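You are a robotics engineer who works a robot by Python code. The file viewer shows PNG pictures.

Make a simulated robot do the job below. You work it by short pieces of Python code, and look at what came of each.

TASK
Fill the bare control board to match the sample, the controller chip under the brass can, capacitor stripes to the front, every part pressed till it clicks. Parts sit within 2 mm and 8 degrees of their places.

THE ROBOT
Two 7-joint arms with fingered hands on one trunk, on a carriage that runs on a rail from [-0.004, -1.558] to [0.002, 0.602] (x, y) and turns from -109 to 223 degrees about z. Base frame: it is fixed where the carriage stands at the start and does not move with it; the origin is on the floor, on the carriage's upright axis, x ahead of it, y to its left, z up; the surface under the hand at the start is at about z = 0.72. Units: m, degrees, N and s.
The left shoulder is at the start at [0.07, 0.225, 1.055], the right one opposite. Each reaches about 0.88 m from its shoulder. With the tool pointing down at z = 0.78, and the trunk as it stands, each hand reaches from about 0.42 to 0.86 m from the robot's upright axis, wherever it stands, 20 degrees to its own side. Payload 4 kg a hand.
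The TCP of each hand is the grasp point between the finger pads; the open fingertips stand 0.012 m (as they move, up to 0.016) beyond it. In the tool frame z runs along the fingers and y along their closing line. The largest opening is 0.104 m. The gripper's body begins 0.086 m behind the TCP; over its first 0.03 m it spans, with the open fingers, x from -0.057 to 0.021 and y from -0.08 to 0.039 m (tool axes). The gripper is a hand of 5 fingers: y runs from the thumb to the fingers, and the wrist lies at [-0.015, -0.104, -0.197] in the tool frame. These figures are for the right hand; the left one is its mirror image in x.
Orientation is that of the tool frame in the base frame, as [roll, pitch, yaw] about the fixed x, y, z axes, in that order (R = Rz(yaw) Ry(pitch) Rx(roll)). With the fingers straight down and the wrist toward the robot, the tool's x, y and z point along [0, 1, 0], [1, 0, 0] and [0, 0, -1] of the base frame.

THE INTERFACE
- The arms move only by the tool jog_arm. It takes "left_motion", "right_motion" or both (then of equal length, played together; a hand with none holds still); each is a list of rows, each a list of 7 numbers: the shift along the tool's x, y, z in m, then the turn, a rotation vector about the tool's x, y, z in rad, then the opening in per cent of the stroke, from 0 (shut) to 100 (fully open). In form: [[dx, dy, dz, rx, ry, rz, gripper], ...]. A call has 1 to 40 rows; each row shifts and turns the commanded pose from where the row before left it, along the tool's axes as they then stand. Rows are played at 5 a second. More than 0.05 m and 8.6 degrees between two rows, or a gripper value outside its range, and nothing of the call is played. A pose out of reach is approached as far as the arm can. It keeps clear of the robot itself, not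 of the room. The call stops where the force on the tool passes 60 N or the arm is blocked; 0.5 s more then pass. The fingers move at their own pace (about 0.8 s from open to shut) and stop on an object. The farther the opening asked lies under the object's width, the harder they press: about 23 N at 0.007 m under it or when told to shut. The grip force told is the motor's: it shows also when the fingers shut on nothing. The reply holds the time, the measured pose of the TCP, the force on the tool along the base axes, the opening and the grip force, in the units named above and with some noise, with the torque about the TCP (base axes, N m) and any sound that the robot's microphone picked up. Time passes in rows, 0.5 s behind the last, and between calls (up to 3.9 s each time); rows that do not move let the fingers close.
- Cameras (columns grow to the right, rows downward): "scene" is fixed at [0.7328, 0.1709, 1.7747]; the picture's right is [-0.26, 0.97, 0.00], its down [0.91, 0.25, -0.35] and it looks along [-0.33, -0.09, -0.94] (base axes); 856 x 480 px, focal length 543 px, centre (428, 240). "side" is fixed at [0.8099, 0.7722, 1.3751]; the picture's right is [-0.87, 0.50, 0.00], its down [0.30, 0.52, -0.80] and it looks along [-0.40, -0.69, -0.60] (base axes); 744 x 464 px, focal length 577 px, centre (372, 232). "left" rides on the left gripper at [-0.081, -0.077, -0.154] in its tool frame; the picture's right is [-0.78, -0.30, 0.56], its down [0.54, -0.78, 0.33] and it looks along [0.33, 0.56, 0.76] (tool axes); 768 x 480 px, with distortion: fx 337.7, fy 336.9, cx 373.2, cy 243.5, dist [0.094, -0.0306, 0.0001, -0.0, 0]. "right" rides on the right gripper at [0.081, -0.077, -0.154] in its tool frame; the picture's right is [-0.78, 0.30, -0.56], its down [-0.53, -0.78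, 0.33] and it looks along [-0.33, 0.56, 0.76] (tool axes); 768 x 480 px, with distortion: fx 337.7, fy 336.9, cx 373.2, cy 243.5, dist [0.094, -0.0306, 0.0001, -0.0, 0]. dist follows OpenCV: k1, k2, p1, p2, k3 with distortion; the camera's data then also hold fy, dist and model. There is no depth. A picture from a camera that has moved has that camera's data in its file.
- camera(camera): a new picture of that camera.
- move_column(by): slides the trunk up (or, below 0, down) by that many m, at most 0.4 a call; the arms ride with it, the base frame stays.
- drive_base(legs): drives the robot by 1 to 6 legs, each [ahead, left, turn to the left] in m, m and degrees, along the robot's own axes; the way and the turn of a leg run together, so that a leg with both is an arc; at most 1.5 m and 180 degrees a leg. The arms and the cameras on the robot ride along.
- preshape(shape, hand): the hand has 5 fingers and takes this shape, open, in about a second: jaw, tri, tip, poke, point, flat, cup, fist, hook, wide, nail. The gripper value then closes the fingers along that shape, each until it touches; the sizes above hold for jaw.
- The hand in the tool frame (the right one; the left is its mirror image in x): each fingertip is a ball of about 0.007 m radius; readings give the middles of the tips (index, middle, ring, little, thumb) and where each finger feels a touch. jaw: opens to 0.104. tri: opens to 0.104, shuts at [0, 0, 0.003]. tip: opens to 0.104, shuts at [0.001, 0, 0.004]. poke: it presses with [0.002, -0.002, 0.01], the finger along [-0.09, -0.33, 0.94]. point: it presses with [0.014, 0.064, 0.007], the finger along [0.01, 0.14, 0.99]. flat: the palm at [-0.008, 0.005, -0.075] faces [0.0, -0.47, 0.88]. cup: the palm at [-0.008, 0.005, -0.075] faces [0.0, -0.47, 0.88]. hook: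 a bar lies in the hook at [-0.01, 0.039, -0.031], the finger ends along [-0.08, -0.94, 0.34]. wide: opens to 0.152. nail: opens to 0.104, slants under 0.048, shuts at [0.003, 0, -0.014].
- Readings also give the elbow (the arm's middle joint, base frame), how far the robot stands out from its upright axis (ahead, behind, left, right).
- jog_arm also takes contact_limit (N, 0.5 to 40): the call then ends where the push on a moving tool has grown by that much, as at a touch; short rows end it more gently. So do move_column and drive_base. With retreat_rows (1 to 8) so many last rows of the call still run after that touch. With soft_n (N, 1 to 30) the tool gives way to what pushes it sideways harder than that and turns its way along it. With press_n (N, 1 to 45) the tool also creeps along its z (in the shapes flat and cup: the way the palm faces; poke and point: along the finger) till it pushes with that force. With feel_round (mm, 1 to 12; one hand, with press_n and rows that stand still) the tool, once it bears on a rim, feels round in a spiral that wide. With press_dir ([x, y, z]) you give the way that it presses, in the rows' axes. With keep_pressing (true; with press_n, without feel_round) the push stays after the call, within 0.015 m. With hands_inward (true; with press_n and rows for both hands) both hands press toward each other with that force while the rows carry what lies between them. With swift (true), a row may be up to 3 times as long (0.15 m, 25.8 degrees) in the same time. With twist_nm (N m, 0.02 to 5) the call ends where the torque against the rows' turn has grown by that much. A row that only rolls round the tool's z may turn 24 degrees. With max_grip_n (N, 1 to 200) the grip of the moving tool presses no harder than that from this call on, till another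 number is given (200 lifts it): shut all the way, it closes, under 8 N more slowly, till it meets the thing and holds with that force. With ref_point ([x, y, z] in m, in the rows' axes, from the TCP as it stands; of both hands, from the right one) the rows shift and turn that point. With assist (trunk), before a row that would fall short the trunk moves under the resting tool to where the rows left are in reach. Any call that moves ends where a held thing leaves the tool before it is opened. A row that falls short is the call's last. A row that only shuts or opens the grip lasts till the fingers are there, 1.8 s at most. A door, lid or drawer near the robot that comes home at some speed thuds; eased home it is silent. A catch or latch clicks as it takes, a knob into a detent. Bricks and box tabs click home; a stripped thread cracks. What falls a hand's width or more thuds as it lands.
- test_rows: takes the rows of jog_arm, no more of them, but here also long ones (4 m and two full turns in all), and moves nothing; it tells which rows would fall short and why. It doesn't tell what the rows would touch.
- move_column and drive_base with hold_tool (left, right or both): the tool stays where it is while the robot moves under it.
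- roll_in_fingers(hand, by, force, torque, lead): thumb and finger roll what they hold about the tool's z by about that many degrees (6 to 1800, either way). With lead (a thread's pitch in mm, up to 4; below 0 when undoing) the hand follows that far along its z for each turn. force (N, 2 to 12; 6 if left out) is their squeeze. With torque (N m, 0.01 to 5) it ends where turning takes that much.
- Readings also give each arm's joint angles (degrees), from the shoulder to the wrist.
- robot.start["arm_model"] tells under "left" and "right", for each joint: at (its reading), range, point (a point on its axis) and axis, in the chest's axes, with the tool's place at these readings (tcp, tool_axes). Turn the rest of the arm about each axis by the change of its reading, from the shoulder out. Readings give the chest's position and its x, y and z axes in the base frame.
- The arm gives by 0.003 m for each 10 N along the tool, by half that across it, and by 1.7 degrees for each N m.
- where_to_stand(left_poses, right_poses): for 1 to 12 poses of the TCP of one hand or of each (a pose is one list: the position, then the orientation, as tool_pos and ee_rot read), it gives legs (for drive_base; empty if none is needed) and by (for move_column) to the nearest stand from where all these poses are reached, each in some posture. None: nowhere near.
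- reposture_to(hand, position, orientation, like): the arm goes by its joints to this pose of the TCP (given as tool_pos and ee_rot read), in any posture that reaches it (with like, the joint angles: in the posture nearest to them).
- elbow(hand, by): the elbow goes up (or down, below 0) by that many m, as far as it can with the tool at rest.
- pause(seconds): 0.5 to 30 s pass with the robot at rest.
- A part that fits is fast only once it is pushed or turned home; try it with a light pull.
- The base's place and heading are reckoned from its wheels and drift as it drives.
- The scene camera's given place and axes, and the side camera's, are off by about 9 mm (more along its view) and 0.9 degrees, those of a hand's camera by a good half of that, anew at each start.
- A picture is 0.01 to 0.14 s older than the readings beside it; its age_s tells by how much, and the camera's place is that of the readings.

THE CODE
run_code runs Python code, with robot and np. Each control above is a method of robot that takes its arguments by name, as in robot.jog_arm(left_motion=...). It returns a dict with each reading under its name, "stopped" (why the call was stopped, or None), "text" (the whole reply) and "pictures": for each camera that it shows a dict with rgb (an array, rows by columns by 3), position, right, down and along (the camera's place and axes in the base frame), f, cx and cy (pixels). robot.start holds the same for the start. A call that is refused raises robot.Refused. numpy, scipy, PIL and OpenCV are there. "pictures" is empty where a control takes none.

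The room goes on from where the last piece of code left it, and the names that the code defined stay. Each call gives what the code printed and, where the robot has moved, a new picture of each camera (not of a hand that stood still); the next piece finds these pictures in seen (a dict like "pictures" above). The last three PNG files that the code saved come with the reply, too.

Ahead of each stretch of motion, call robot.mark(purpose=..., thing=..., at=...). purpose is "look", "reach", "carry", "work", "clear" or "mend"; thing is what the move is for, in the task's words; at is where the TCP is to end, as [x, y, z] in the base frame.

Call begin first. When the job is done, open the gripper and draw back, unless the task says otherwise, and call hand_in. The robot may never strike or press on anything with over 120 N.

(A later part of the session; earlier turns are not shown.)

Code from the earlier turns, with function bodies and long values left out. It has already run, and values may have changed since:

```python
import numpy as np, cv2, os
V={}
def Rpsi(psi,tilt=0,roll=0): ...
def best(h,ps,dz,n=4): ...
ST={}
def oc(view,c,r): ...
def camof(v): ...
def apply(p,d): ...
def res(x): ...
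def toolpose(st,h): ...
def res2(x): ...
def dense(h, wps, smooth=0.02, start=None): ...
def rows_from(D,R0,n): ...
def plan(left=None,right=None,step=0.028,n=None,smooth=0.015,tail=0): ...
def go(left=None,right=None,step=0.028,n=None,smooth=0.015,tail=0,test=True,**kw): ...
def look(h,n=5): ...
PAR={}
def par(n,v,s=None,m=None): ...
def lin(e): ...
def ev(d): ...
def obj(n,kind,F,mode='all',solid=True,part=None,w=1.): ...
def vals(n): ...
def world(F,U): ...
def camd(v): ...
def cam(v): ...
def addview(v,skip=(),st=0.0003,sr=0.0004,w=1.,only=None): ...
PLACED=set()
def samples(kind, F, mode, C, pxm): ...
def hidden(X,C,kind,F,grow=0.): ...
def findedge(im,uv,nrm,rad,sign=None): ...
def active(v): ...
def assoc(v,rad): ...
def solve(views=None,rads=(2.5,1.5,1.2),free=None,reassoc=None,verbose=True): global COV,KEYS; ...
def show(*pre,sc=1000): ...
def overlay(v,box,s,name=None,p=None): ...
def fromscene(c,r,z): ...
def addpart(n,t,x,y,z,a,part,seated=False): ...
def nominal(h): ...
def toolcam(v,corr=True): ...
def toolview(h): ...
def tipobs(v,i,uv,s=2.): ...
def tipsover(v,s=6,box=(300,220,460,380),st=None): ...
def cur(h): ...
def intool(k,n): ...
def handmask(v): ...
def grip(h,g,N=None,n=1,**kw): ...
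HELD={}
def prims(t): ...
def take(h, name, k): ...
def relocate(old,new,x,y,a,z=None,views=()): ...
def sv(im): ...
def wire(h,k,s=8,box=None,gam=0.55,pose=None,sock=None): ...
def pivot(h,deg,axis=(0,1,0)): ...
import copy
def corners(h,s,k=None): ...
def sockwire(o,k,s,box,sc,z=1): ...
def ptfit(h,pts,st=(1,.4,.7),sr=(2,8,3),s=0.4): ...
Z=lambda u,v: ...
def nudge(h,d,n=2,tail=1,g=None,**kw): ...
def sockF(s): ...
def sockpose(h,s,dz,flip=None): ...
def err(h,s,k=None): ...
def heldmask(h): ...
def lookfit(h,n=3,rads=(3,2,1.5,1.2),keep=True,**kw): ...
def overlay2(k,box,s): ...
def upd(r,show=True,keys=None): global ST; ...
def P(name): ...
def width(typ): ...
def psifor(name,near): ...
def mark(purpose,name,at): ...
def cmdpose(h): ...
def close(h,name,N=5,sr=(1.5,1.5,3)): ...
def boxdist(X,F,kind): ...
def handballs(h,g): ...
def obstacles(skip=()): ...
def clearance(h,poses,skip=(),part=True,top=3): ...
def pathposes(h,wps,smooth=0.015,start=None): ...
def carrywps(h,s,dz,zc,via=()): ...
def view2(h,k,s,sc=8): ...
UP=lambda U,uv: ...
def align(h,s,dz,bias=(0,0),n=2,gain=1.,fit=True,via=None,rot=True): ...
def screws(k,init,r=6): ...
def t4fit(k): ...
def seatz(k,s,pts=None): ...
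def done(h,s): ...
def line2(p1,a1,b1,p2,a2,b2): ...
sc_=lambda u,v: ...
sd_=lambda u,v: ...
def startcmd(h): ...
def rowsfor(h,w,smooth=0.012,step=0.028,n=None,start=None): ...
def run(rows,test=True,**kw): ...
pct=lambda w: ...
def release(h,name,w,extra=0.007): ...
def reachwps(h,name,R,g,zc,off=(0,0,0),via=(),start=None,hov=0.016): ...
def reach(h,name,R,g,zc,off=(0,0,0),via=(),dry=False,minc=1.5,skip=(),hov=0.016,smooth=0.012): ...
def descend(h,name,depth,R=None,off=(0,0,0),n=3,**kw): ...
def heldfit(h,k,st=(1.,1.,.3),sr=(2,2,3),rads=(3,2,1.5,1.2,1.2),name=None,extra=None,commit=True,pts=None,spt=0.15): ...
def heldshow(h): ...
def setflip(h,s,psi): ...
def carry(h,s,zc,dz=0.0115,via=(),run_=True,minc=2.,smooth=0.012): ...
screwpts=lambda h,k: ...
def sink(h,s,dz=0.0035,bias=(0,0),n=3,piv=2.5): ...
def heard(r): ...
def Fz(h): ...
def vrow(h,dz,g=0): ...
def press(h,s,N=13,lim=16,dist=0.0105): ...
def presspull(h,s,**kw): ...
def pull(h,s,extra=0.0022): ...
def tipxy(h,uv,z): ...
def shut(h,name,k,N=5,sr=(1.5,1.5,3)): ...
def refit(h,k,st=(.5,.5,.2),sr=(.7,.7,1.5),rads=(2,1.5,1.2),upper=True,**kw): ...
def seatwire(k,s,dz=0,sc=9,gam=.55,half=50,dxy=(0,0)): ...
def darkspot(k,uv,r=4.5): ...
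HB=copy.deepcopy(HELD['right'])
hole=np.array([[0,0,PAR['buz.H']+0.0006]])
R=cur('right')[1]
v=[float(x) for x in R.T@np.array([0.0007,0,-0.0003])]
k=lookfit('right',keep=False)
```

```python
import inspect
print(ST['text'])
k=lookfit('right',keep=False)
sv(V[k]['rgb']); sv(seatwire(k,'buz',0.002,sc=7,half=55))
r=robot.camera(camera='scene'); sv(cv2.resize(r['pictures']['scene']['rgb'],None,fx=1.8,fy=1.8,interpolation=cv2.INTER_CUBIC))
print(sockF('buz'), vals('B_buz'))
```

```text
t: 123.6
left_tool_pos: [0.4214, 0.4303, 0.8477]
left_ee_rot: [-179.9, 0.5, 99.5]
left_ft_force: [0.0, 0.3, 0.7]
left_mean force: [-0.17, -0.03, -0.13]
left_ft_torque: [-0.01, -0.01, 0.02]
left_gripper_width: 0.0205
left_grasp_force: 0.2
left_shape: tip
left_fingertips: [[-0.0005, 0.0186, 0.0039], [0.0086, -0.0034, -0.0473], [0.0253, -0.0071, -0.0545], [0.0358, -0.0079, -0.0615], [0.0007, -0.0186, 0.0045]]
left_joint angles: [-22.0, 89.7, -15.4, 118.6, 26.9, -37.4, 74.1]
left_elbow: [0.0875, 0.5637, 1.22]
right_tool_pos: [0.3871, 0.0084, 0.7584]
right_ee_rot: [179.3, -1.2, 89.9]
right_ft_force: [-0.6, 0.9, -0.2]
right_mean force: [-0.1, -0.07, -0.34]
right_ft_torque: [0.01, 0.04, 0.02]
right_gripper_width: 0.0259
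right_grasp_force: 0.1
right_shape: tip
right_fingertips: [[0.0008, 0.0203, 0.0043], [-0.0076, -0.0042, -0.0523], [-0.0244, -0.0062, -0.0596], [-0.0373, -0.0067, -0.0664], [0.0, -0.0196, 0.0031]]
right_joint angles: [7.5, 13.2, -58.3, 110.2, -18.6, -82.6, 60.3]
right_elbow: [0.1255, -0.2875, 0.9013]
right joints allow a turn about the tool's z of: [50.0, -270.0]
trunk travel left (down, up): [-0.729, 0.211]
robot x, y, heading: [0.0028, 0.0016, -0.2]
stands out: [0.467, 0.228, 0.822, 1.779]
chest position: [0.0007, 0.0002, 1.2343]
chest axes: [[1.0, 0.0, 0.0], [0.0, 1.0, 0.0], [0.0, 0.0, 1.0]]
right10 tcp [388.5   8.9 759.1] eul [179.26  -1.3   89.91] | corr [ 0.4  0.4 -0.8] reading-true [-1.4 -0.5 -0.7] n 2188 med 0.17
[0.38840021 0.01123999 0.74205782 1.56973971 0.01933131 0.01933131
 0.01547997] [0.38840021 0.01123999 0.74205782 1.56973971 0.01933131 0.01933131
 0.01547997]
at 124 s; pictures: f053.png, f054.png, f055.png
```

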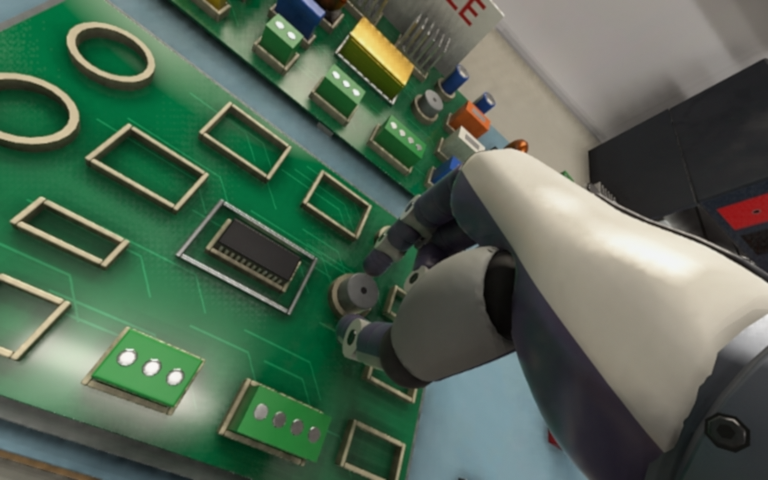

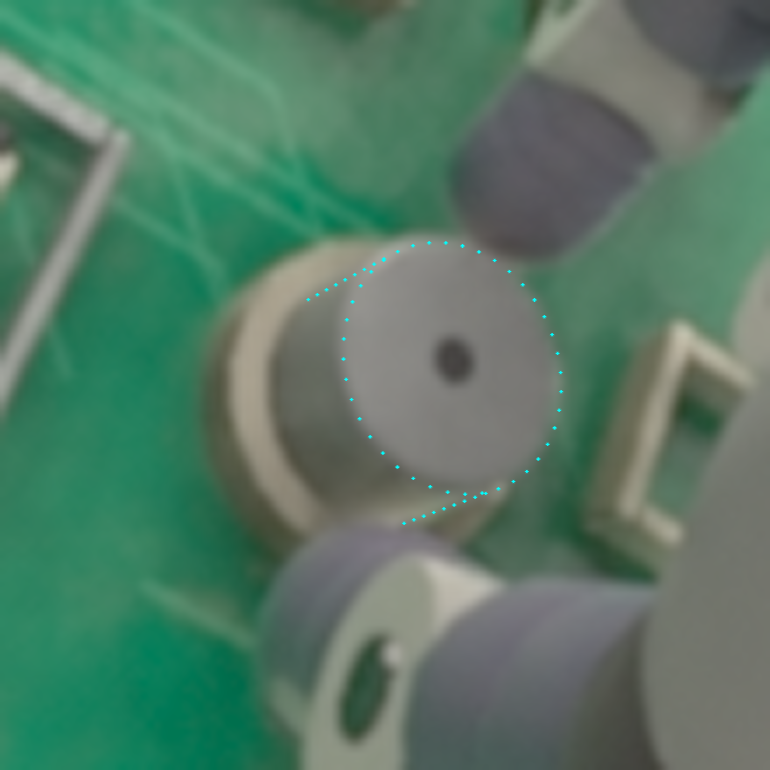

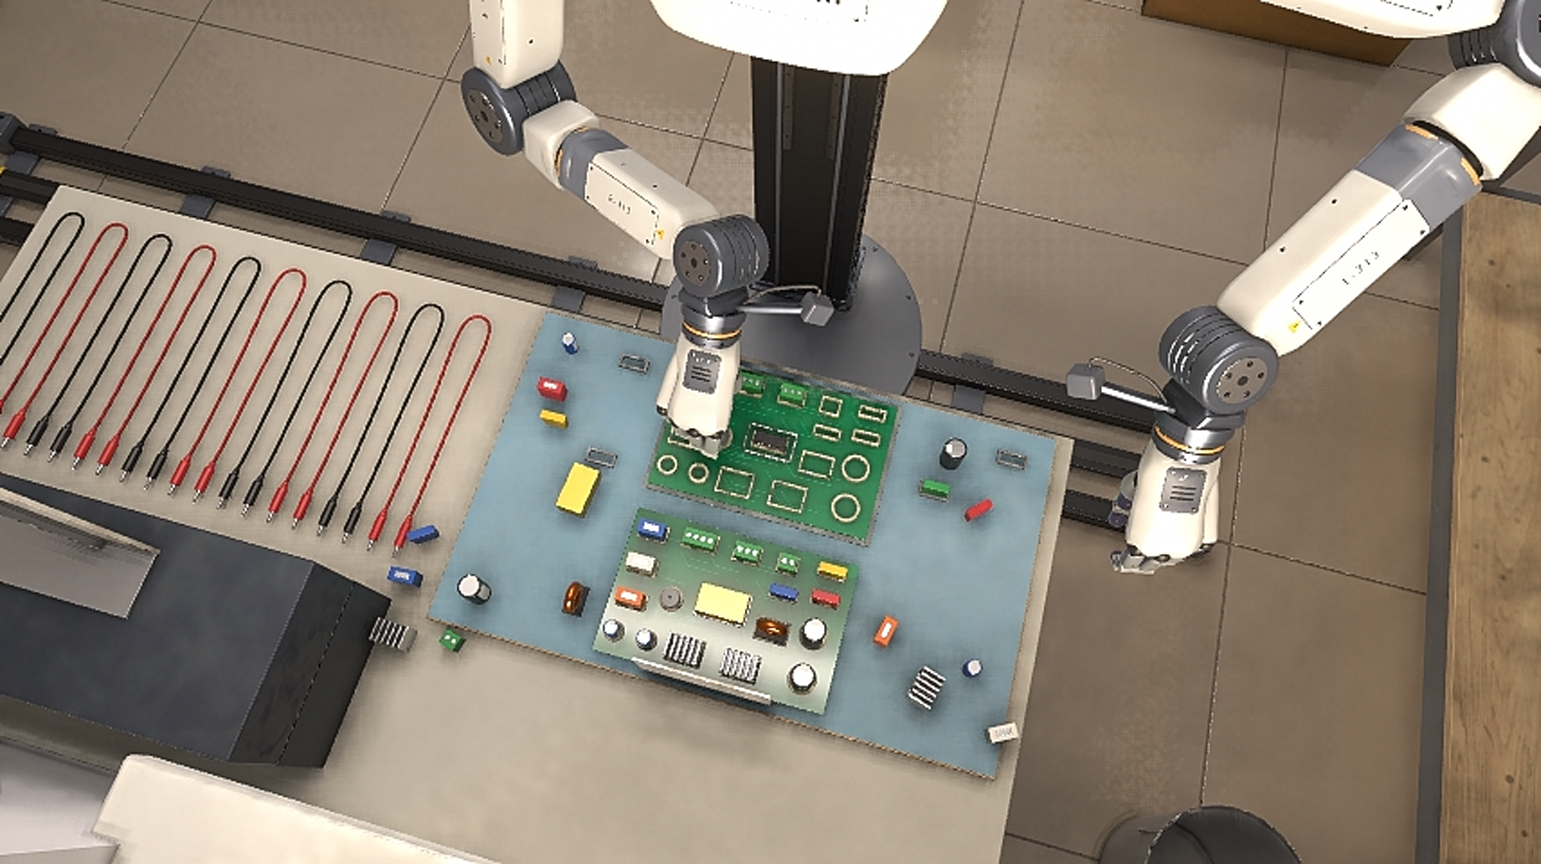

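```python
h='right'
t,R=cur(h); F=sockF('buz'); p=np.r_[F[:2],0.7745]
mark('work','buz',np.r_[F[:2],0.768])
go(right=[(np.r_[t[0],t[1]+0.001,0.774],R,25),(p,R,10)],n=3,smooth=0.002,test=False,max_grip_n=6)
grip(h,0,6)
k=lookfit(h,keep=False); sv(seatwire(k,'buz',0.002,sc=7,half=55))
```

```text
t 124.7 | right pos [0.3866, 0.0112, 0.7735] rot [179.3, -1.2, 89.9] F [0.0, 0.2, 0.7] w 0.0139 gf 4.3 tips [0.0007, 0.0115, 0.004] [0.0, -0.0129, 0.0024] touch None || right joints allow a turn about the tool's z of: [40.0, -270.0]
t 125.8 | right pos [0.3866, 0.0113, 0.7734] rot [179.3, -1.2, 89.9] F [0.02, 0.08, 0.29] w 0.0 gf 6.1 tips [0.0027, 0.0033, 0.0042] [-0.0006, -0.0064, 0.0041] touch None || right joints allow a turn about the tool's z of: [40.0, -270.0]
right11 tcp [388.1  11.5 773.6] eul [179.25  -1.3   89.91] | corr [1.  0.9 1.6] reading-true [-1.5 -0.2 -0.2] n 2132 med 0.16
at 126 s; pictures: scene, right, side, f056.png
```

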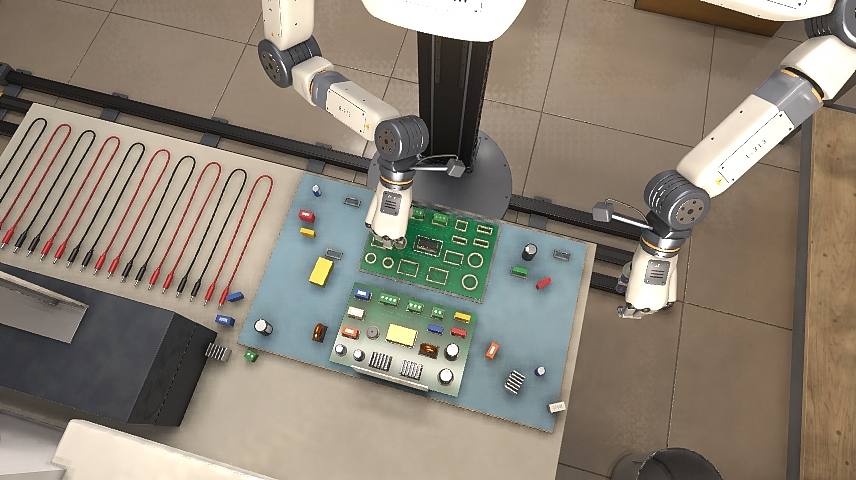

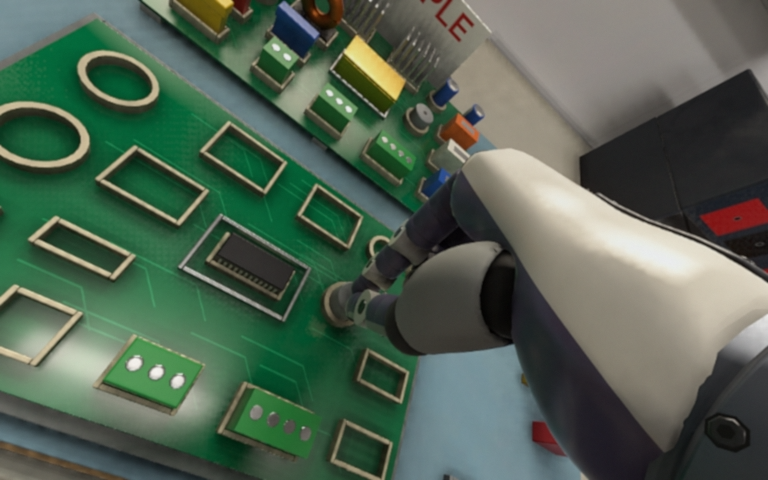

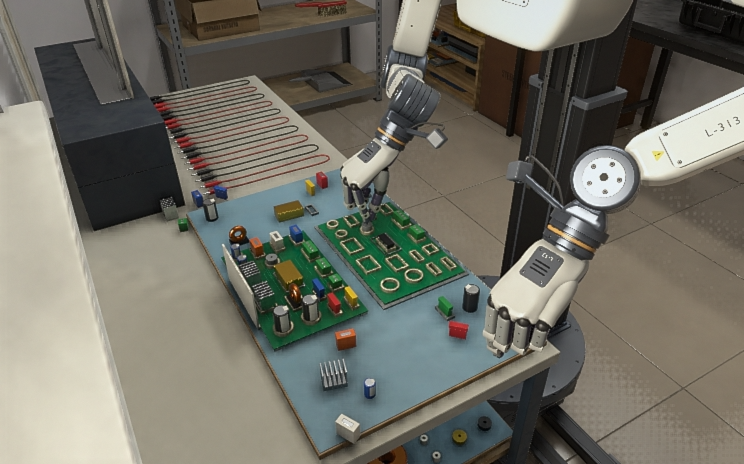

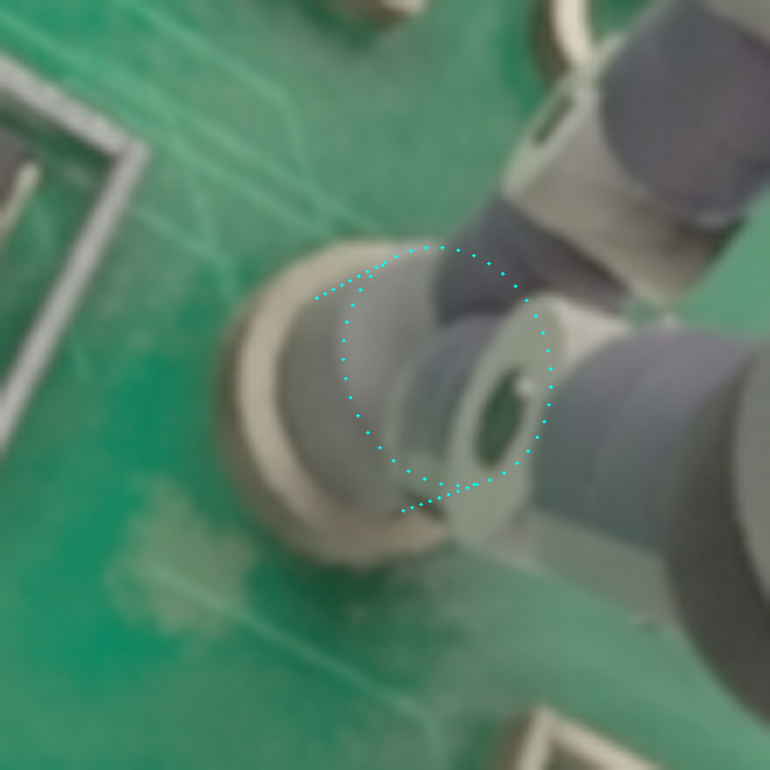

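```python
R=toolpose(ST,h)[1]
row0=[float(x) for x in R.T@np.array([0.0012,-0.0008,-0.002])]+[0,0,0,0]
r=run({h:[row0]+[vrow(h,-0.0014)]*9},test=False,contact_limit=13)
print(r['stopped'],heard(r))
k=lookfit(h,keep=False); sv(seatwire(k,'buz',0.0,sc=7,half=55))
```

```text
t 128.5 | right pos [0.3897, 0.0103, 0.7678] rot [179.3, -1.2, 89.9] F [0.7, -1.0, 2.7] w 0.0 gf 5.6 tips [0.0018, 0.0041, 0.0042] [-0.0017, -0.0063, 0.0041] touch None || right joints allow a turn about the tool's z of: [40.0, -270.0] || heard: snap || stopped in row 10 (right hand): the force on the tool changed by as much as was asked; the commanded pose now lies on the row's line, as far along as the tool got
stopped in row 10 (right hand): the force on the tool changed by as much as was asked; the commanded pose now lies on the row's line, as far along as the tool got ['heard: snap']
right12 tcp [389.9  10.9 768.8] eul [179.28  -1.34  89.93] | corr [-0.6 -0.9  0.4] reading-true [-0.2 -0.6 -1. ] n 2167 med 0.16
at 130 s; pictures: scene, right, side, f057.png
```

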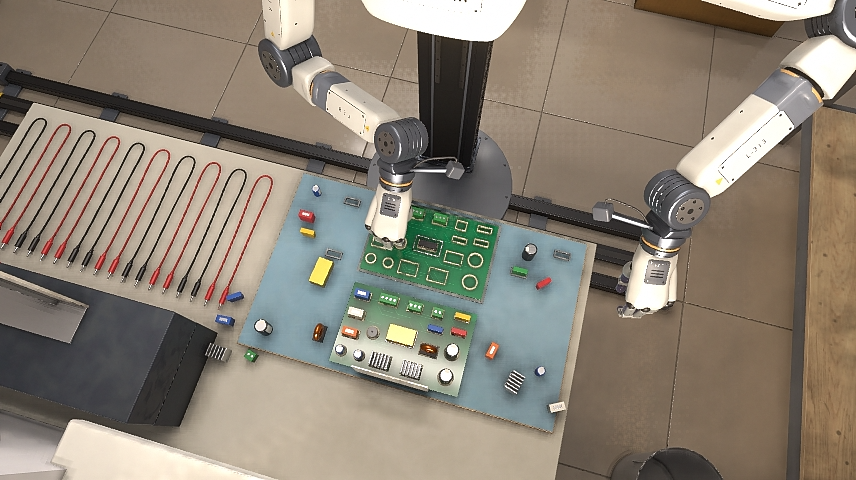

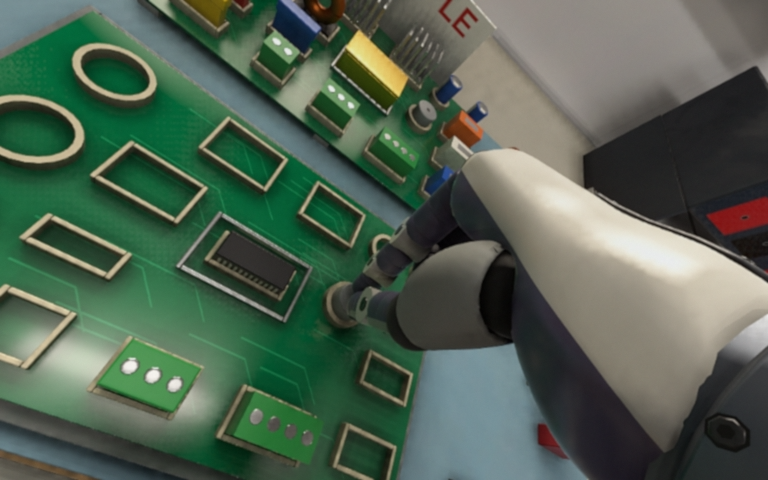

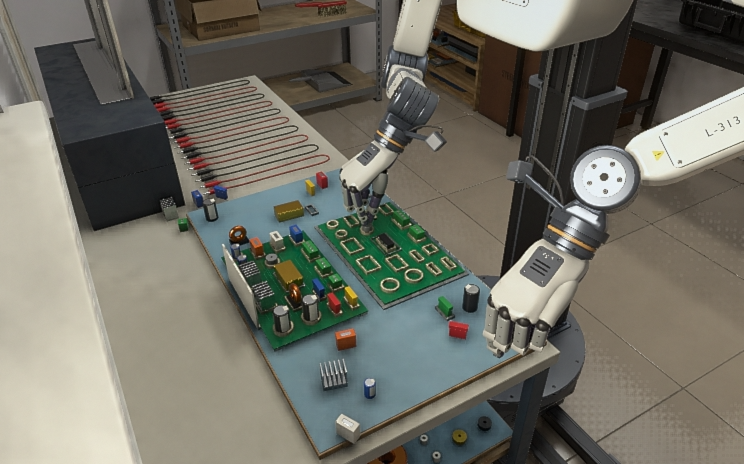

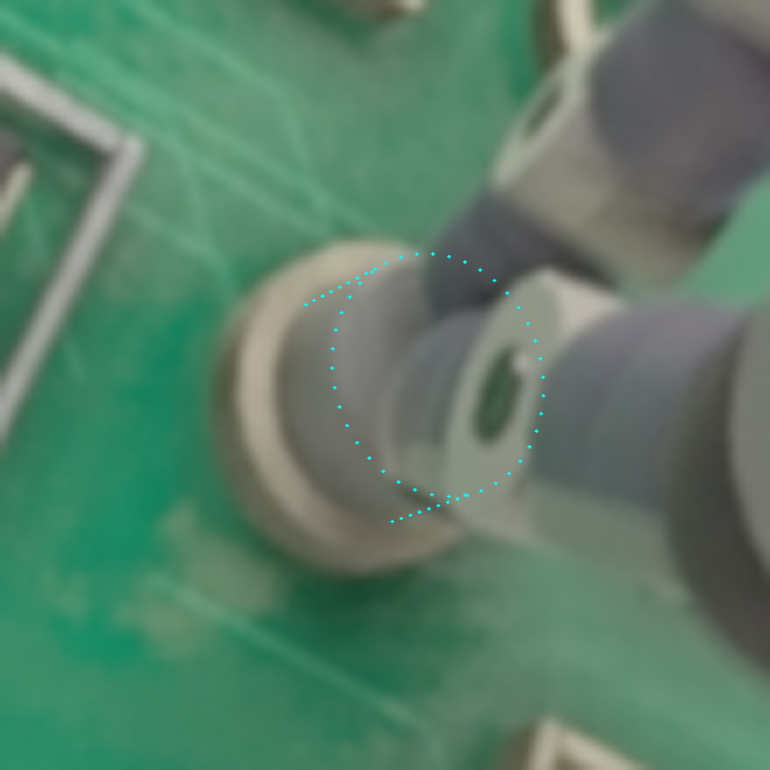

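```python
done('right','buz')
print(P('can'),width('can'))
psi=psifor('can',85); print(psi)
k=reach('right','can',Rpsi(psi),pct(0.030+0.013),0.805)
```

```text
(array([ 0.49003327, -0.12241079]), np.float64(0.7342209012075588), np.float64(0.7547306951382965), np.float64(-4.66699521990569), 'can') 0.029485516137840662
85.33300478009431
clearance right [(-1.8, 'B_buz', (0, 6)), (11.1, 'P_can', (50, 0)), (21.2, 'mat', (0, 6))]
NOT RUN
at 130 s; pictures: scene, side
```

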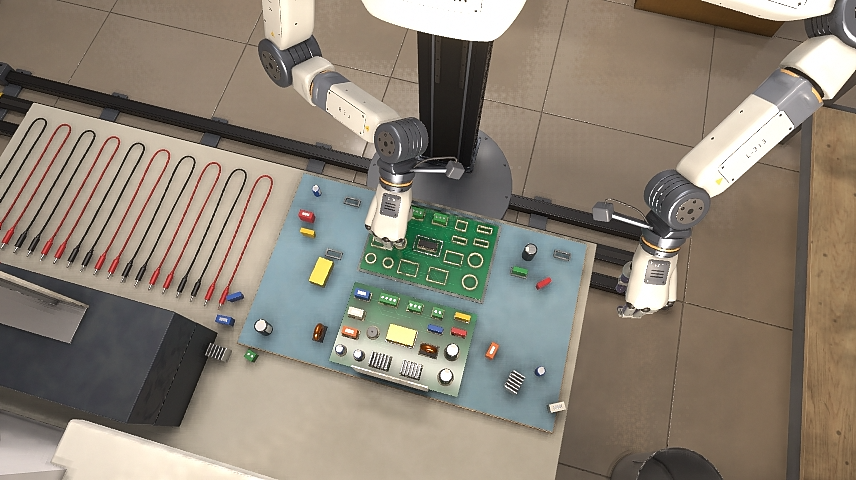

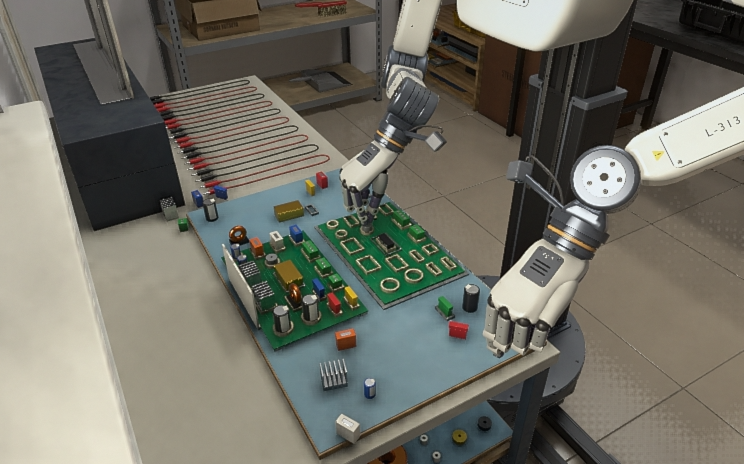

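```python
k=reach('right','can',Rpsi(psi),pct(0.030+0.013),0.800,skip=['B_buz'])
```

```text
clearance right [(11.1, 'P_can', (50, 0)), (21.2, 'mat', (0, 6)), (30.2, 'B_chip', (0, 6))]
t 133.8 | right pos [0.4871, -0.122, 0.7706] rot [-179.7, -0.1, 175.2] F [-0.2, -0.1, -0.7] w 0.0393 gf 0.0 tips [0.0003, 0.0277, 0.0039] [0.0002, -0.0285, 0.0036] touch None || right joints allow a turn about the tool's z of: [170.0, -140.0]
right13 tcp [ 486.5 -122.5  771.1] eul [-1.7968e+02 -1.0000e-01  1.7519e+02] | corr [-0.5  1.2  1.2] reading-true [ 0.6  0.5 -0.5] n 1754 med 0.31
top in tool (array([-4. ,  0.1, 16.9]), np.float64(-179.9))
at 134 s; pictures: scene, right, side, f058.png
```

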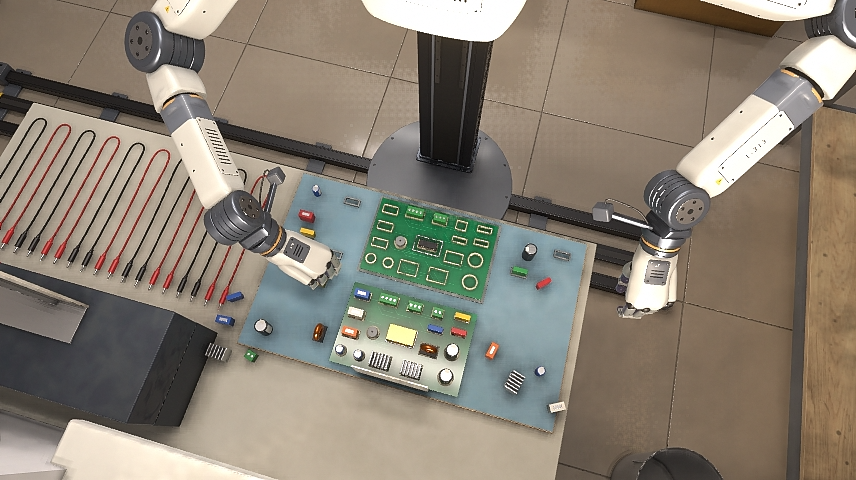

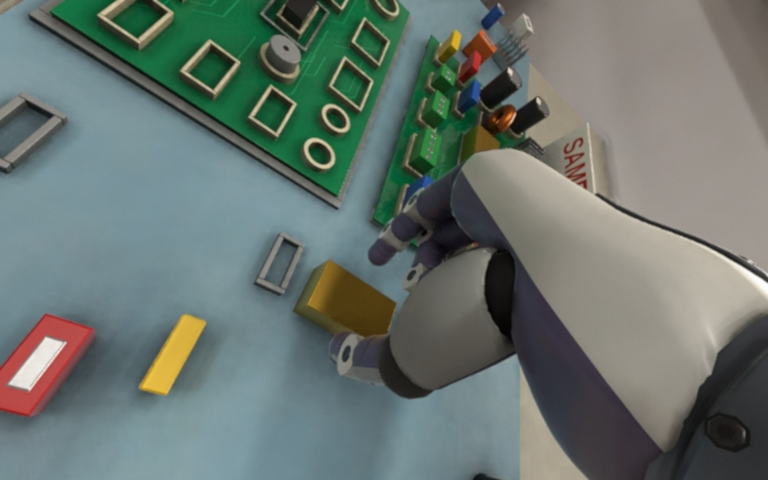

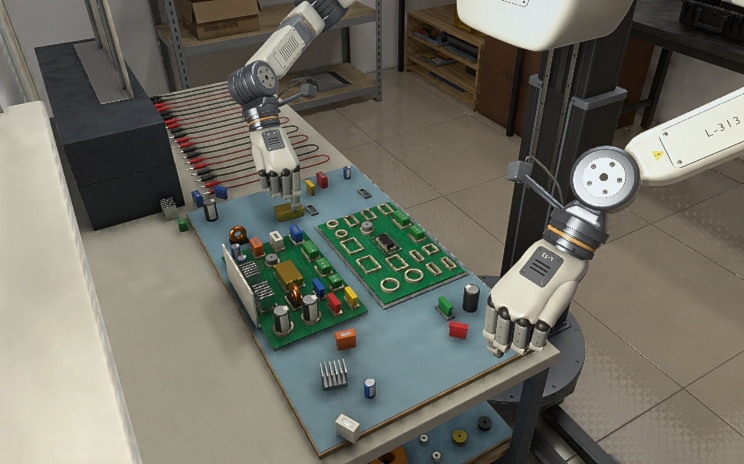

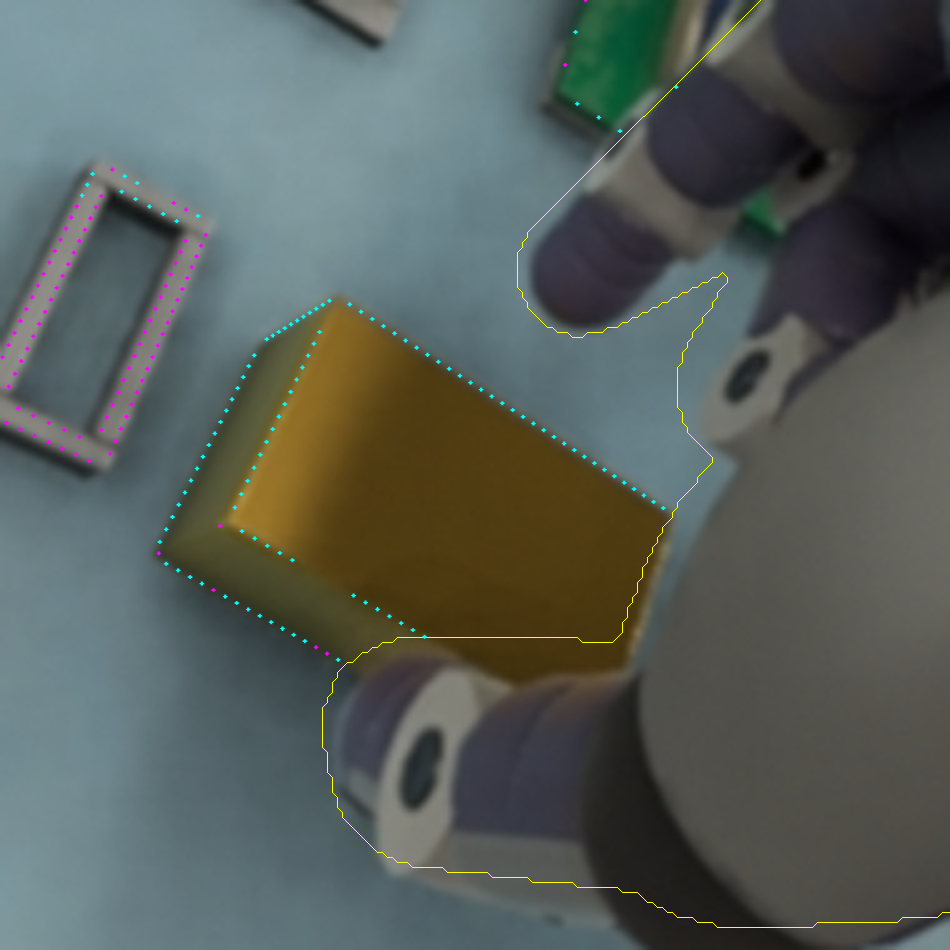

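```python
descend('right','can',0.0078)
k=lookfit('right'); print('top in tool',intool(k,'P_can')); sv(overlay(k,(262,200,452,390),5))
```

```text
clearance right [(4.3, 'mat', (50, 6)), (34.4, 'S_bluer', (50, 3)), (53.9, 'P_yellow.top', (0, 6))]
t 134.8 | right pos [0.4916, -0.124, 0.7494] rot [179.6, 0.2, 175.2] F [0.7, 0.0, -0.1] w 0.0393 gf 0.0 tips [0.0003, 0.0277, 0.0039] [0.0002, -0.0285, 0.0036] touch None || right joints allow a turn about the tool's z of: [170.0, -140.0]
right14 tcp [ 491.8 -123.1  750.5] eul [179.58   0.   175.23] | corr [0.3 0.2 0.2] reading-true [-0.2 -0.9 -1.1] n 1535 med 0.26
top in tool (array([ 1.3,  0.1, -3.6]), np.float64(-180.0))
at 135 s; pictures: scene, right, side, f059.png
```

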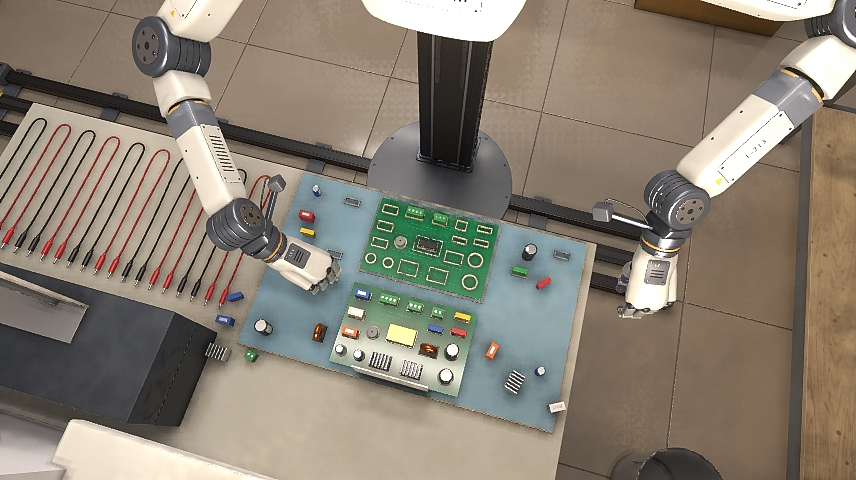

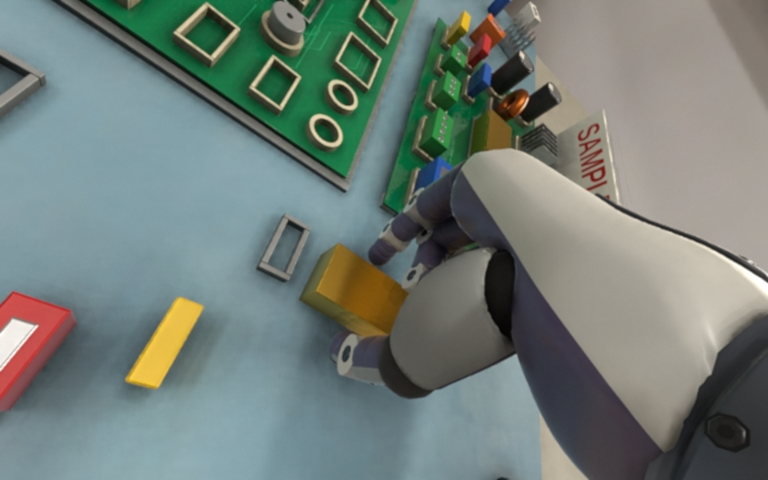

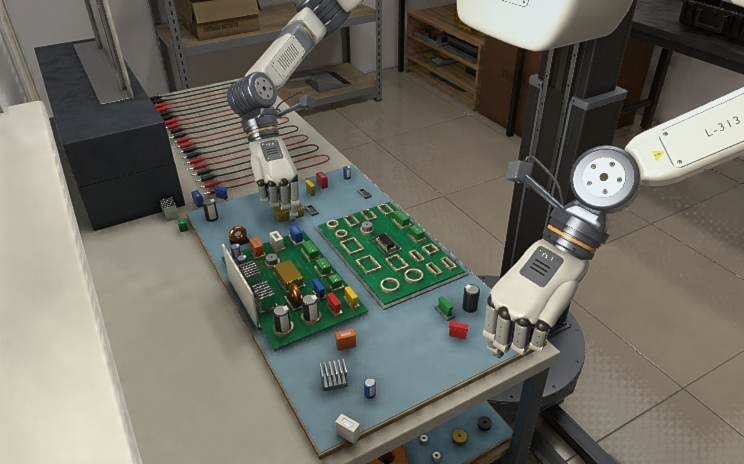

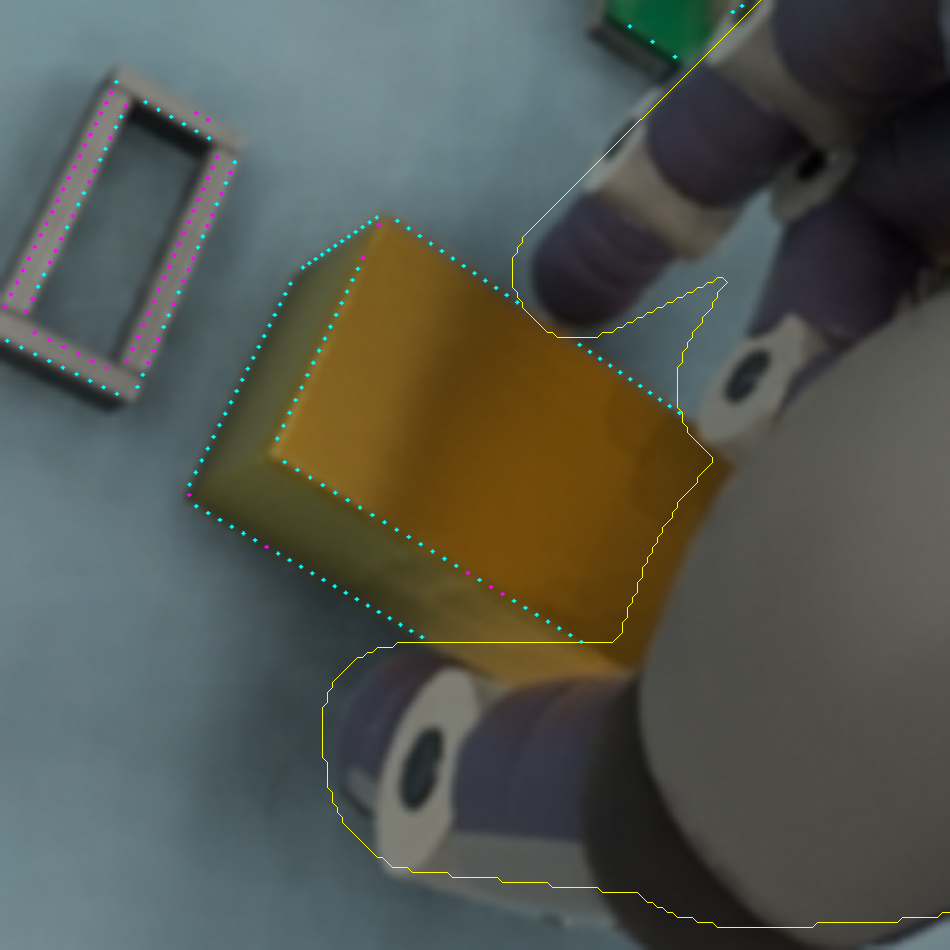

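```python
k=shut('right','can',k); setflip('right','can',0)
```

```text
held can bottom [ 1.35 -0.09 16.95] tilt about x,y [0.4 0. ] yaw 0.0
t 136.1 | right pos [0.4915, -0.1239, 0.7494] rot [179.6, 0.3, 175.2] F [0.08, -0.14, 0.25] w 0.025 gf 5.1 tips [-0.0001, 0.0199, 0.0041] [-0.0001, -0.0205, 0.0033] touch [[0.0001, 0.0149, 0.0041], None, None, None, [0.0001, -0.0144, 0.0029]] || right joints allow a turn about the tool's z of: [170.0, -140.0]
right15 tcp [ 491.7 -123.   750.3] eul [1.7959e+02 1.0000e-02 1.7521e+02] | corr [0.2 0.2 0.1] reading-true [-0.2 -0.9 -0.9] n 1412 med 0.26
heldfit d [ 0.06 -0.16  0.01] [ 0.6 -0.5  0.1] sd [0.07 0.13 0.19] [0.3 0.2 0.2] n 142 med 0.08
held can bottom [ 1.3  -0.4  16.97] tilt about x,y [ 1.  -0.5] yaw 0.1
flip 0 psi at socket 0.1
at 136 s; pictures: scene, right, side, f060.png
```

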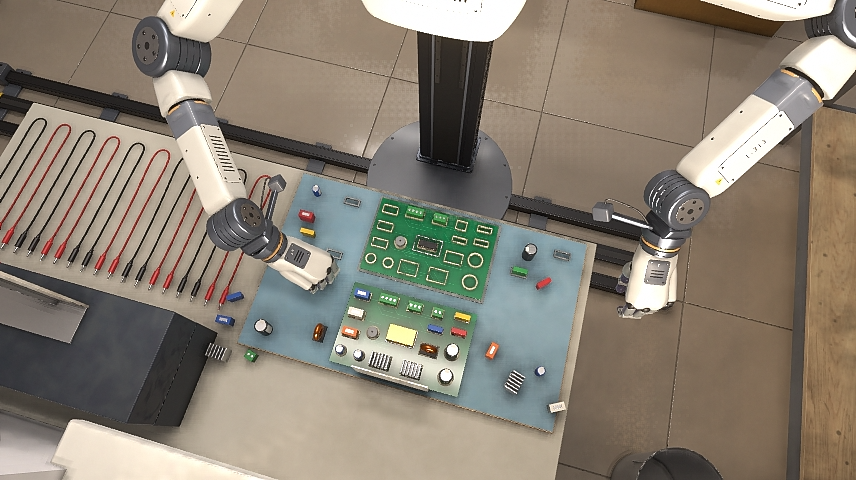

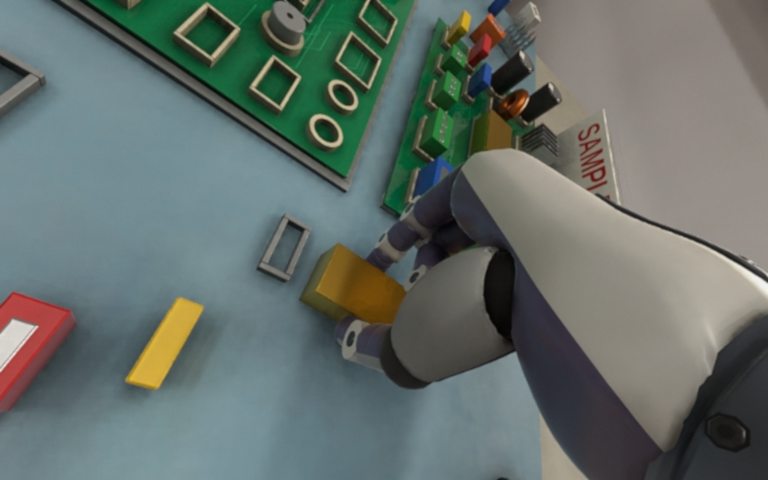

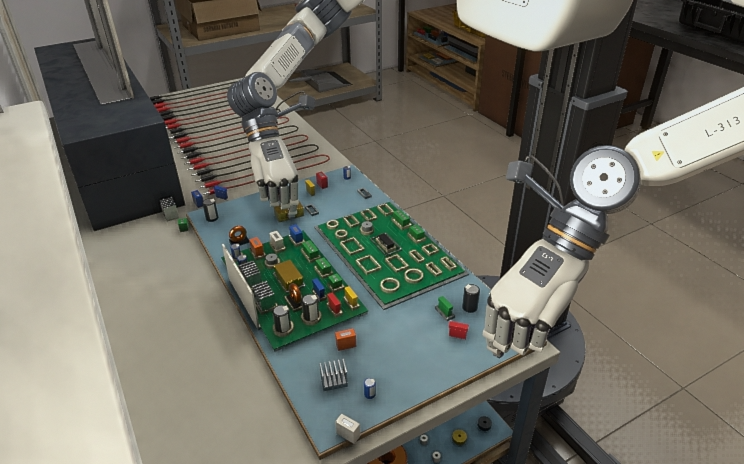

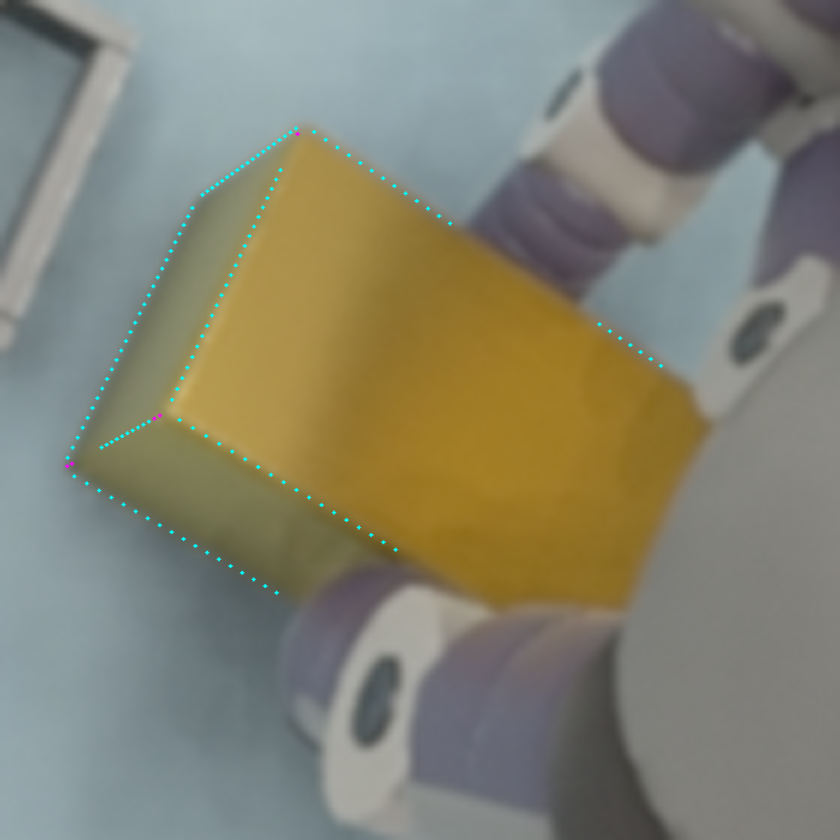

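```python
print(PAR['chip.H'],vals('B_chip'),vals('B_can'))
w=carrywps('right','can',0.0105,0.800); clearance('right',pathposes('right',w,0.012)[2:],top=5)
PLACED.discard('chip')
k=carry('right','can',0.800,dz=0.0105)
PLACED.add('chip')
```

```text
0.011999132028584793 [0.38090355 0.06575739 0.74106033 1.57053675 0.03636611 0.01409781
 0.01199913] [0.38090355 0.06575739 0.74112653 1.57053675 0.05169354 0.02957299
 0.02058696]
clearance right [(-1.4, 'B_chip', (48, 31)), (17.1, 'mat', (48, 27)), (20.0, 'B_buz', (47, 27)), (24.2, 'B_t3', (48, 6)), (31.6, 'B_t4', (48, 8))]
clearance right [(17.1, 'mat', (48, 27)), (20.0, 'B_buz', (47, 27)), (24.2, 'B_t3', (48, 6))]
t 140.5 | right pos [0.3814, 0.0638, 0.7683] rot [179.0, -0.4, 90.2] F [0.19, 0.37, 0.0] w 0.0252 gf 5.1 tips [-0.0001, 0.0199, 0.0041] [-0.0012, -0.0219, 0.0034] touch [[0.0002, 0.0152, 0.0042], None, None, None, [-0.0014, -0.0143, 0.0021]] || right joints allow a turn about the tool's z of: [30.0, -260.0]
right16 tcp [381.6  64.2 768.2] eul [178.98  -0.43  90.2 ] | corr [-0.2 -0.9 -0.4] reading-true [-0.2 -0.4  0.1] n 1916 med 0.16
heldfit d [-0.47  0.23 -0.18] [-0.8 -0.1 -3. ] sd [0.15 0.21 0.28] [0.5 0.5 0.3] n 88 med 0.35
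held can bottom [ 0.78 -0.05 16.79] tilt about x,y [ 0.2 -0.6] yaw -2.9
>> can: bottom - socket (mm) [ 0.95 -0.72 10.38] rot [-0.2 -0.8  3.1]
at 141 s; pictures: scene, right, side, f061.png
```

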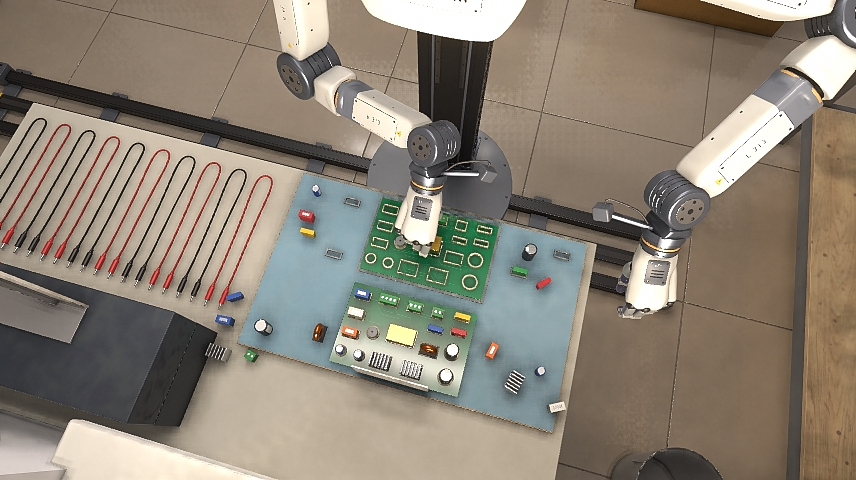

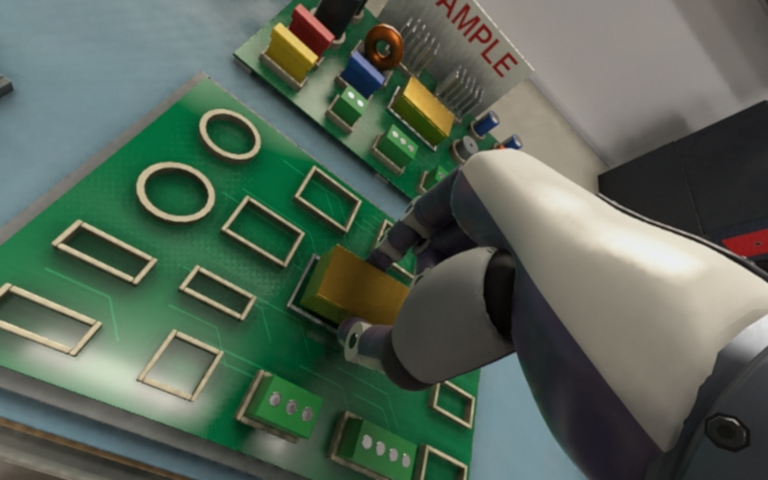

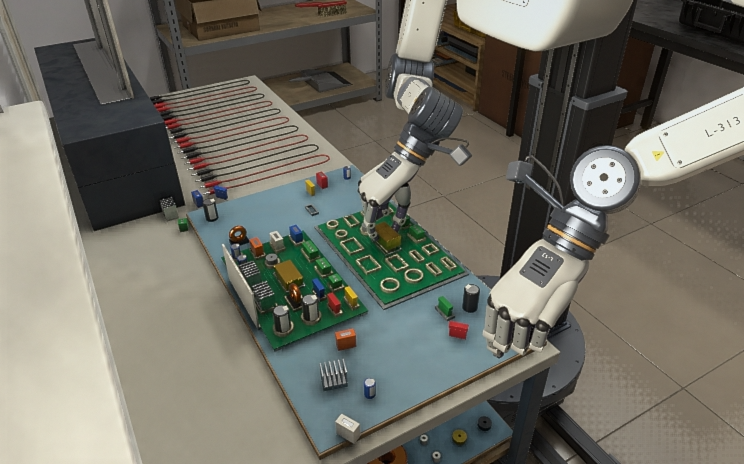

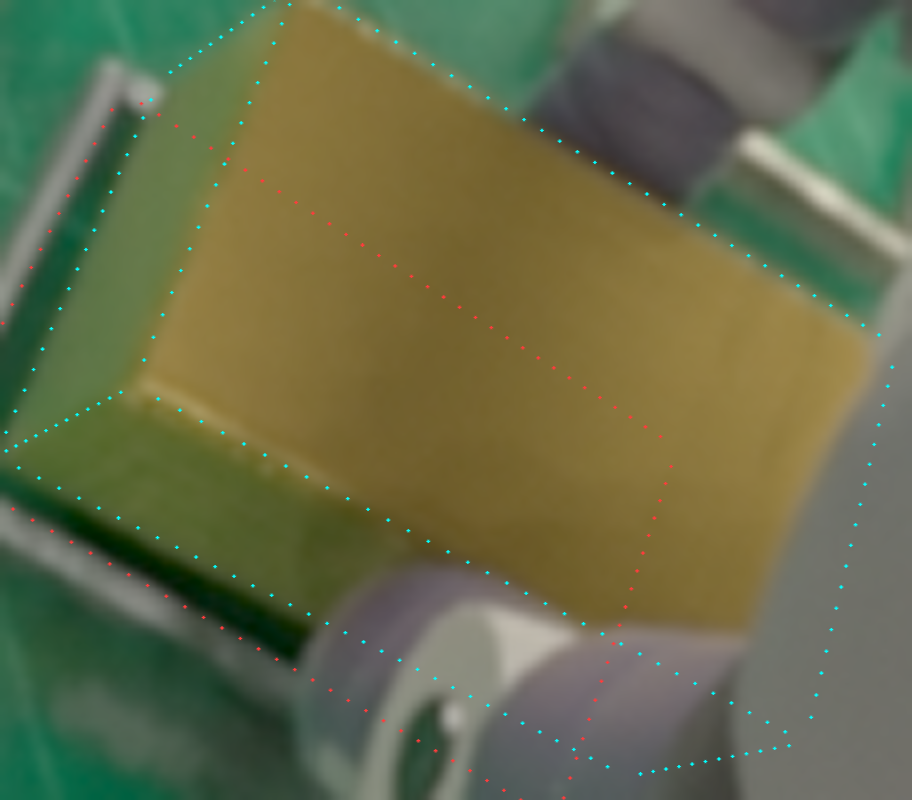

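```python
sv(heldfit('right',k,st=(1,1,.4),sr=(1.5,1.5,2),rads=(2.5,2,1.5,1.2,1.2))); err('right','can')
bx=(280,232,420,352)
sv(sockwire(wire('right',k,7,bx),k,'can',np.array(bx),7))
x0,y0,x1,y1=bx
sv(np.clip(cv2.resize((255*(V[k]['f32'][y0:y1,x0:x1]/255)**0.55).astype(np.float32),None,fx=7,fy=7,interpolation=cv2.INTER_CUBIC),0,255).astype(np.uint8))
```

```text
heldfit d [ 0.03 -0.43  0.03] [ 1.3 -0.2 -0.1] sd [0.11 0.18 0.34] [0.4 0.3 0.3] n 146 med 0.23
held can bottom [ 0.75 -0.79 16.82] tilt about x,y [ 1.6 -0.9] yaw -3.0
>> can: bottom - socket (mm) [ 0.21 -0.75 10.34] rot [-0.4  0.5  3.2]
at 141 s; pictures: f062.png, f063.png, f064.png
```

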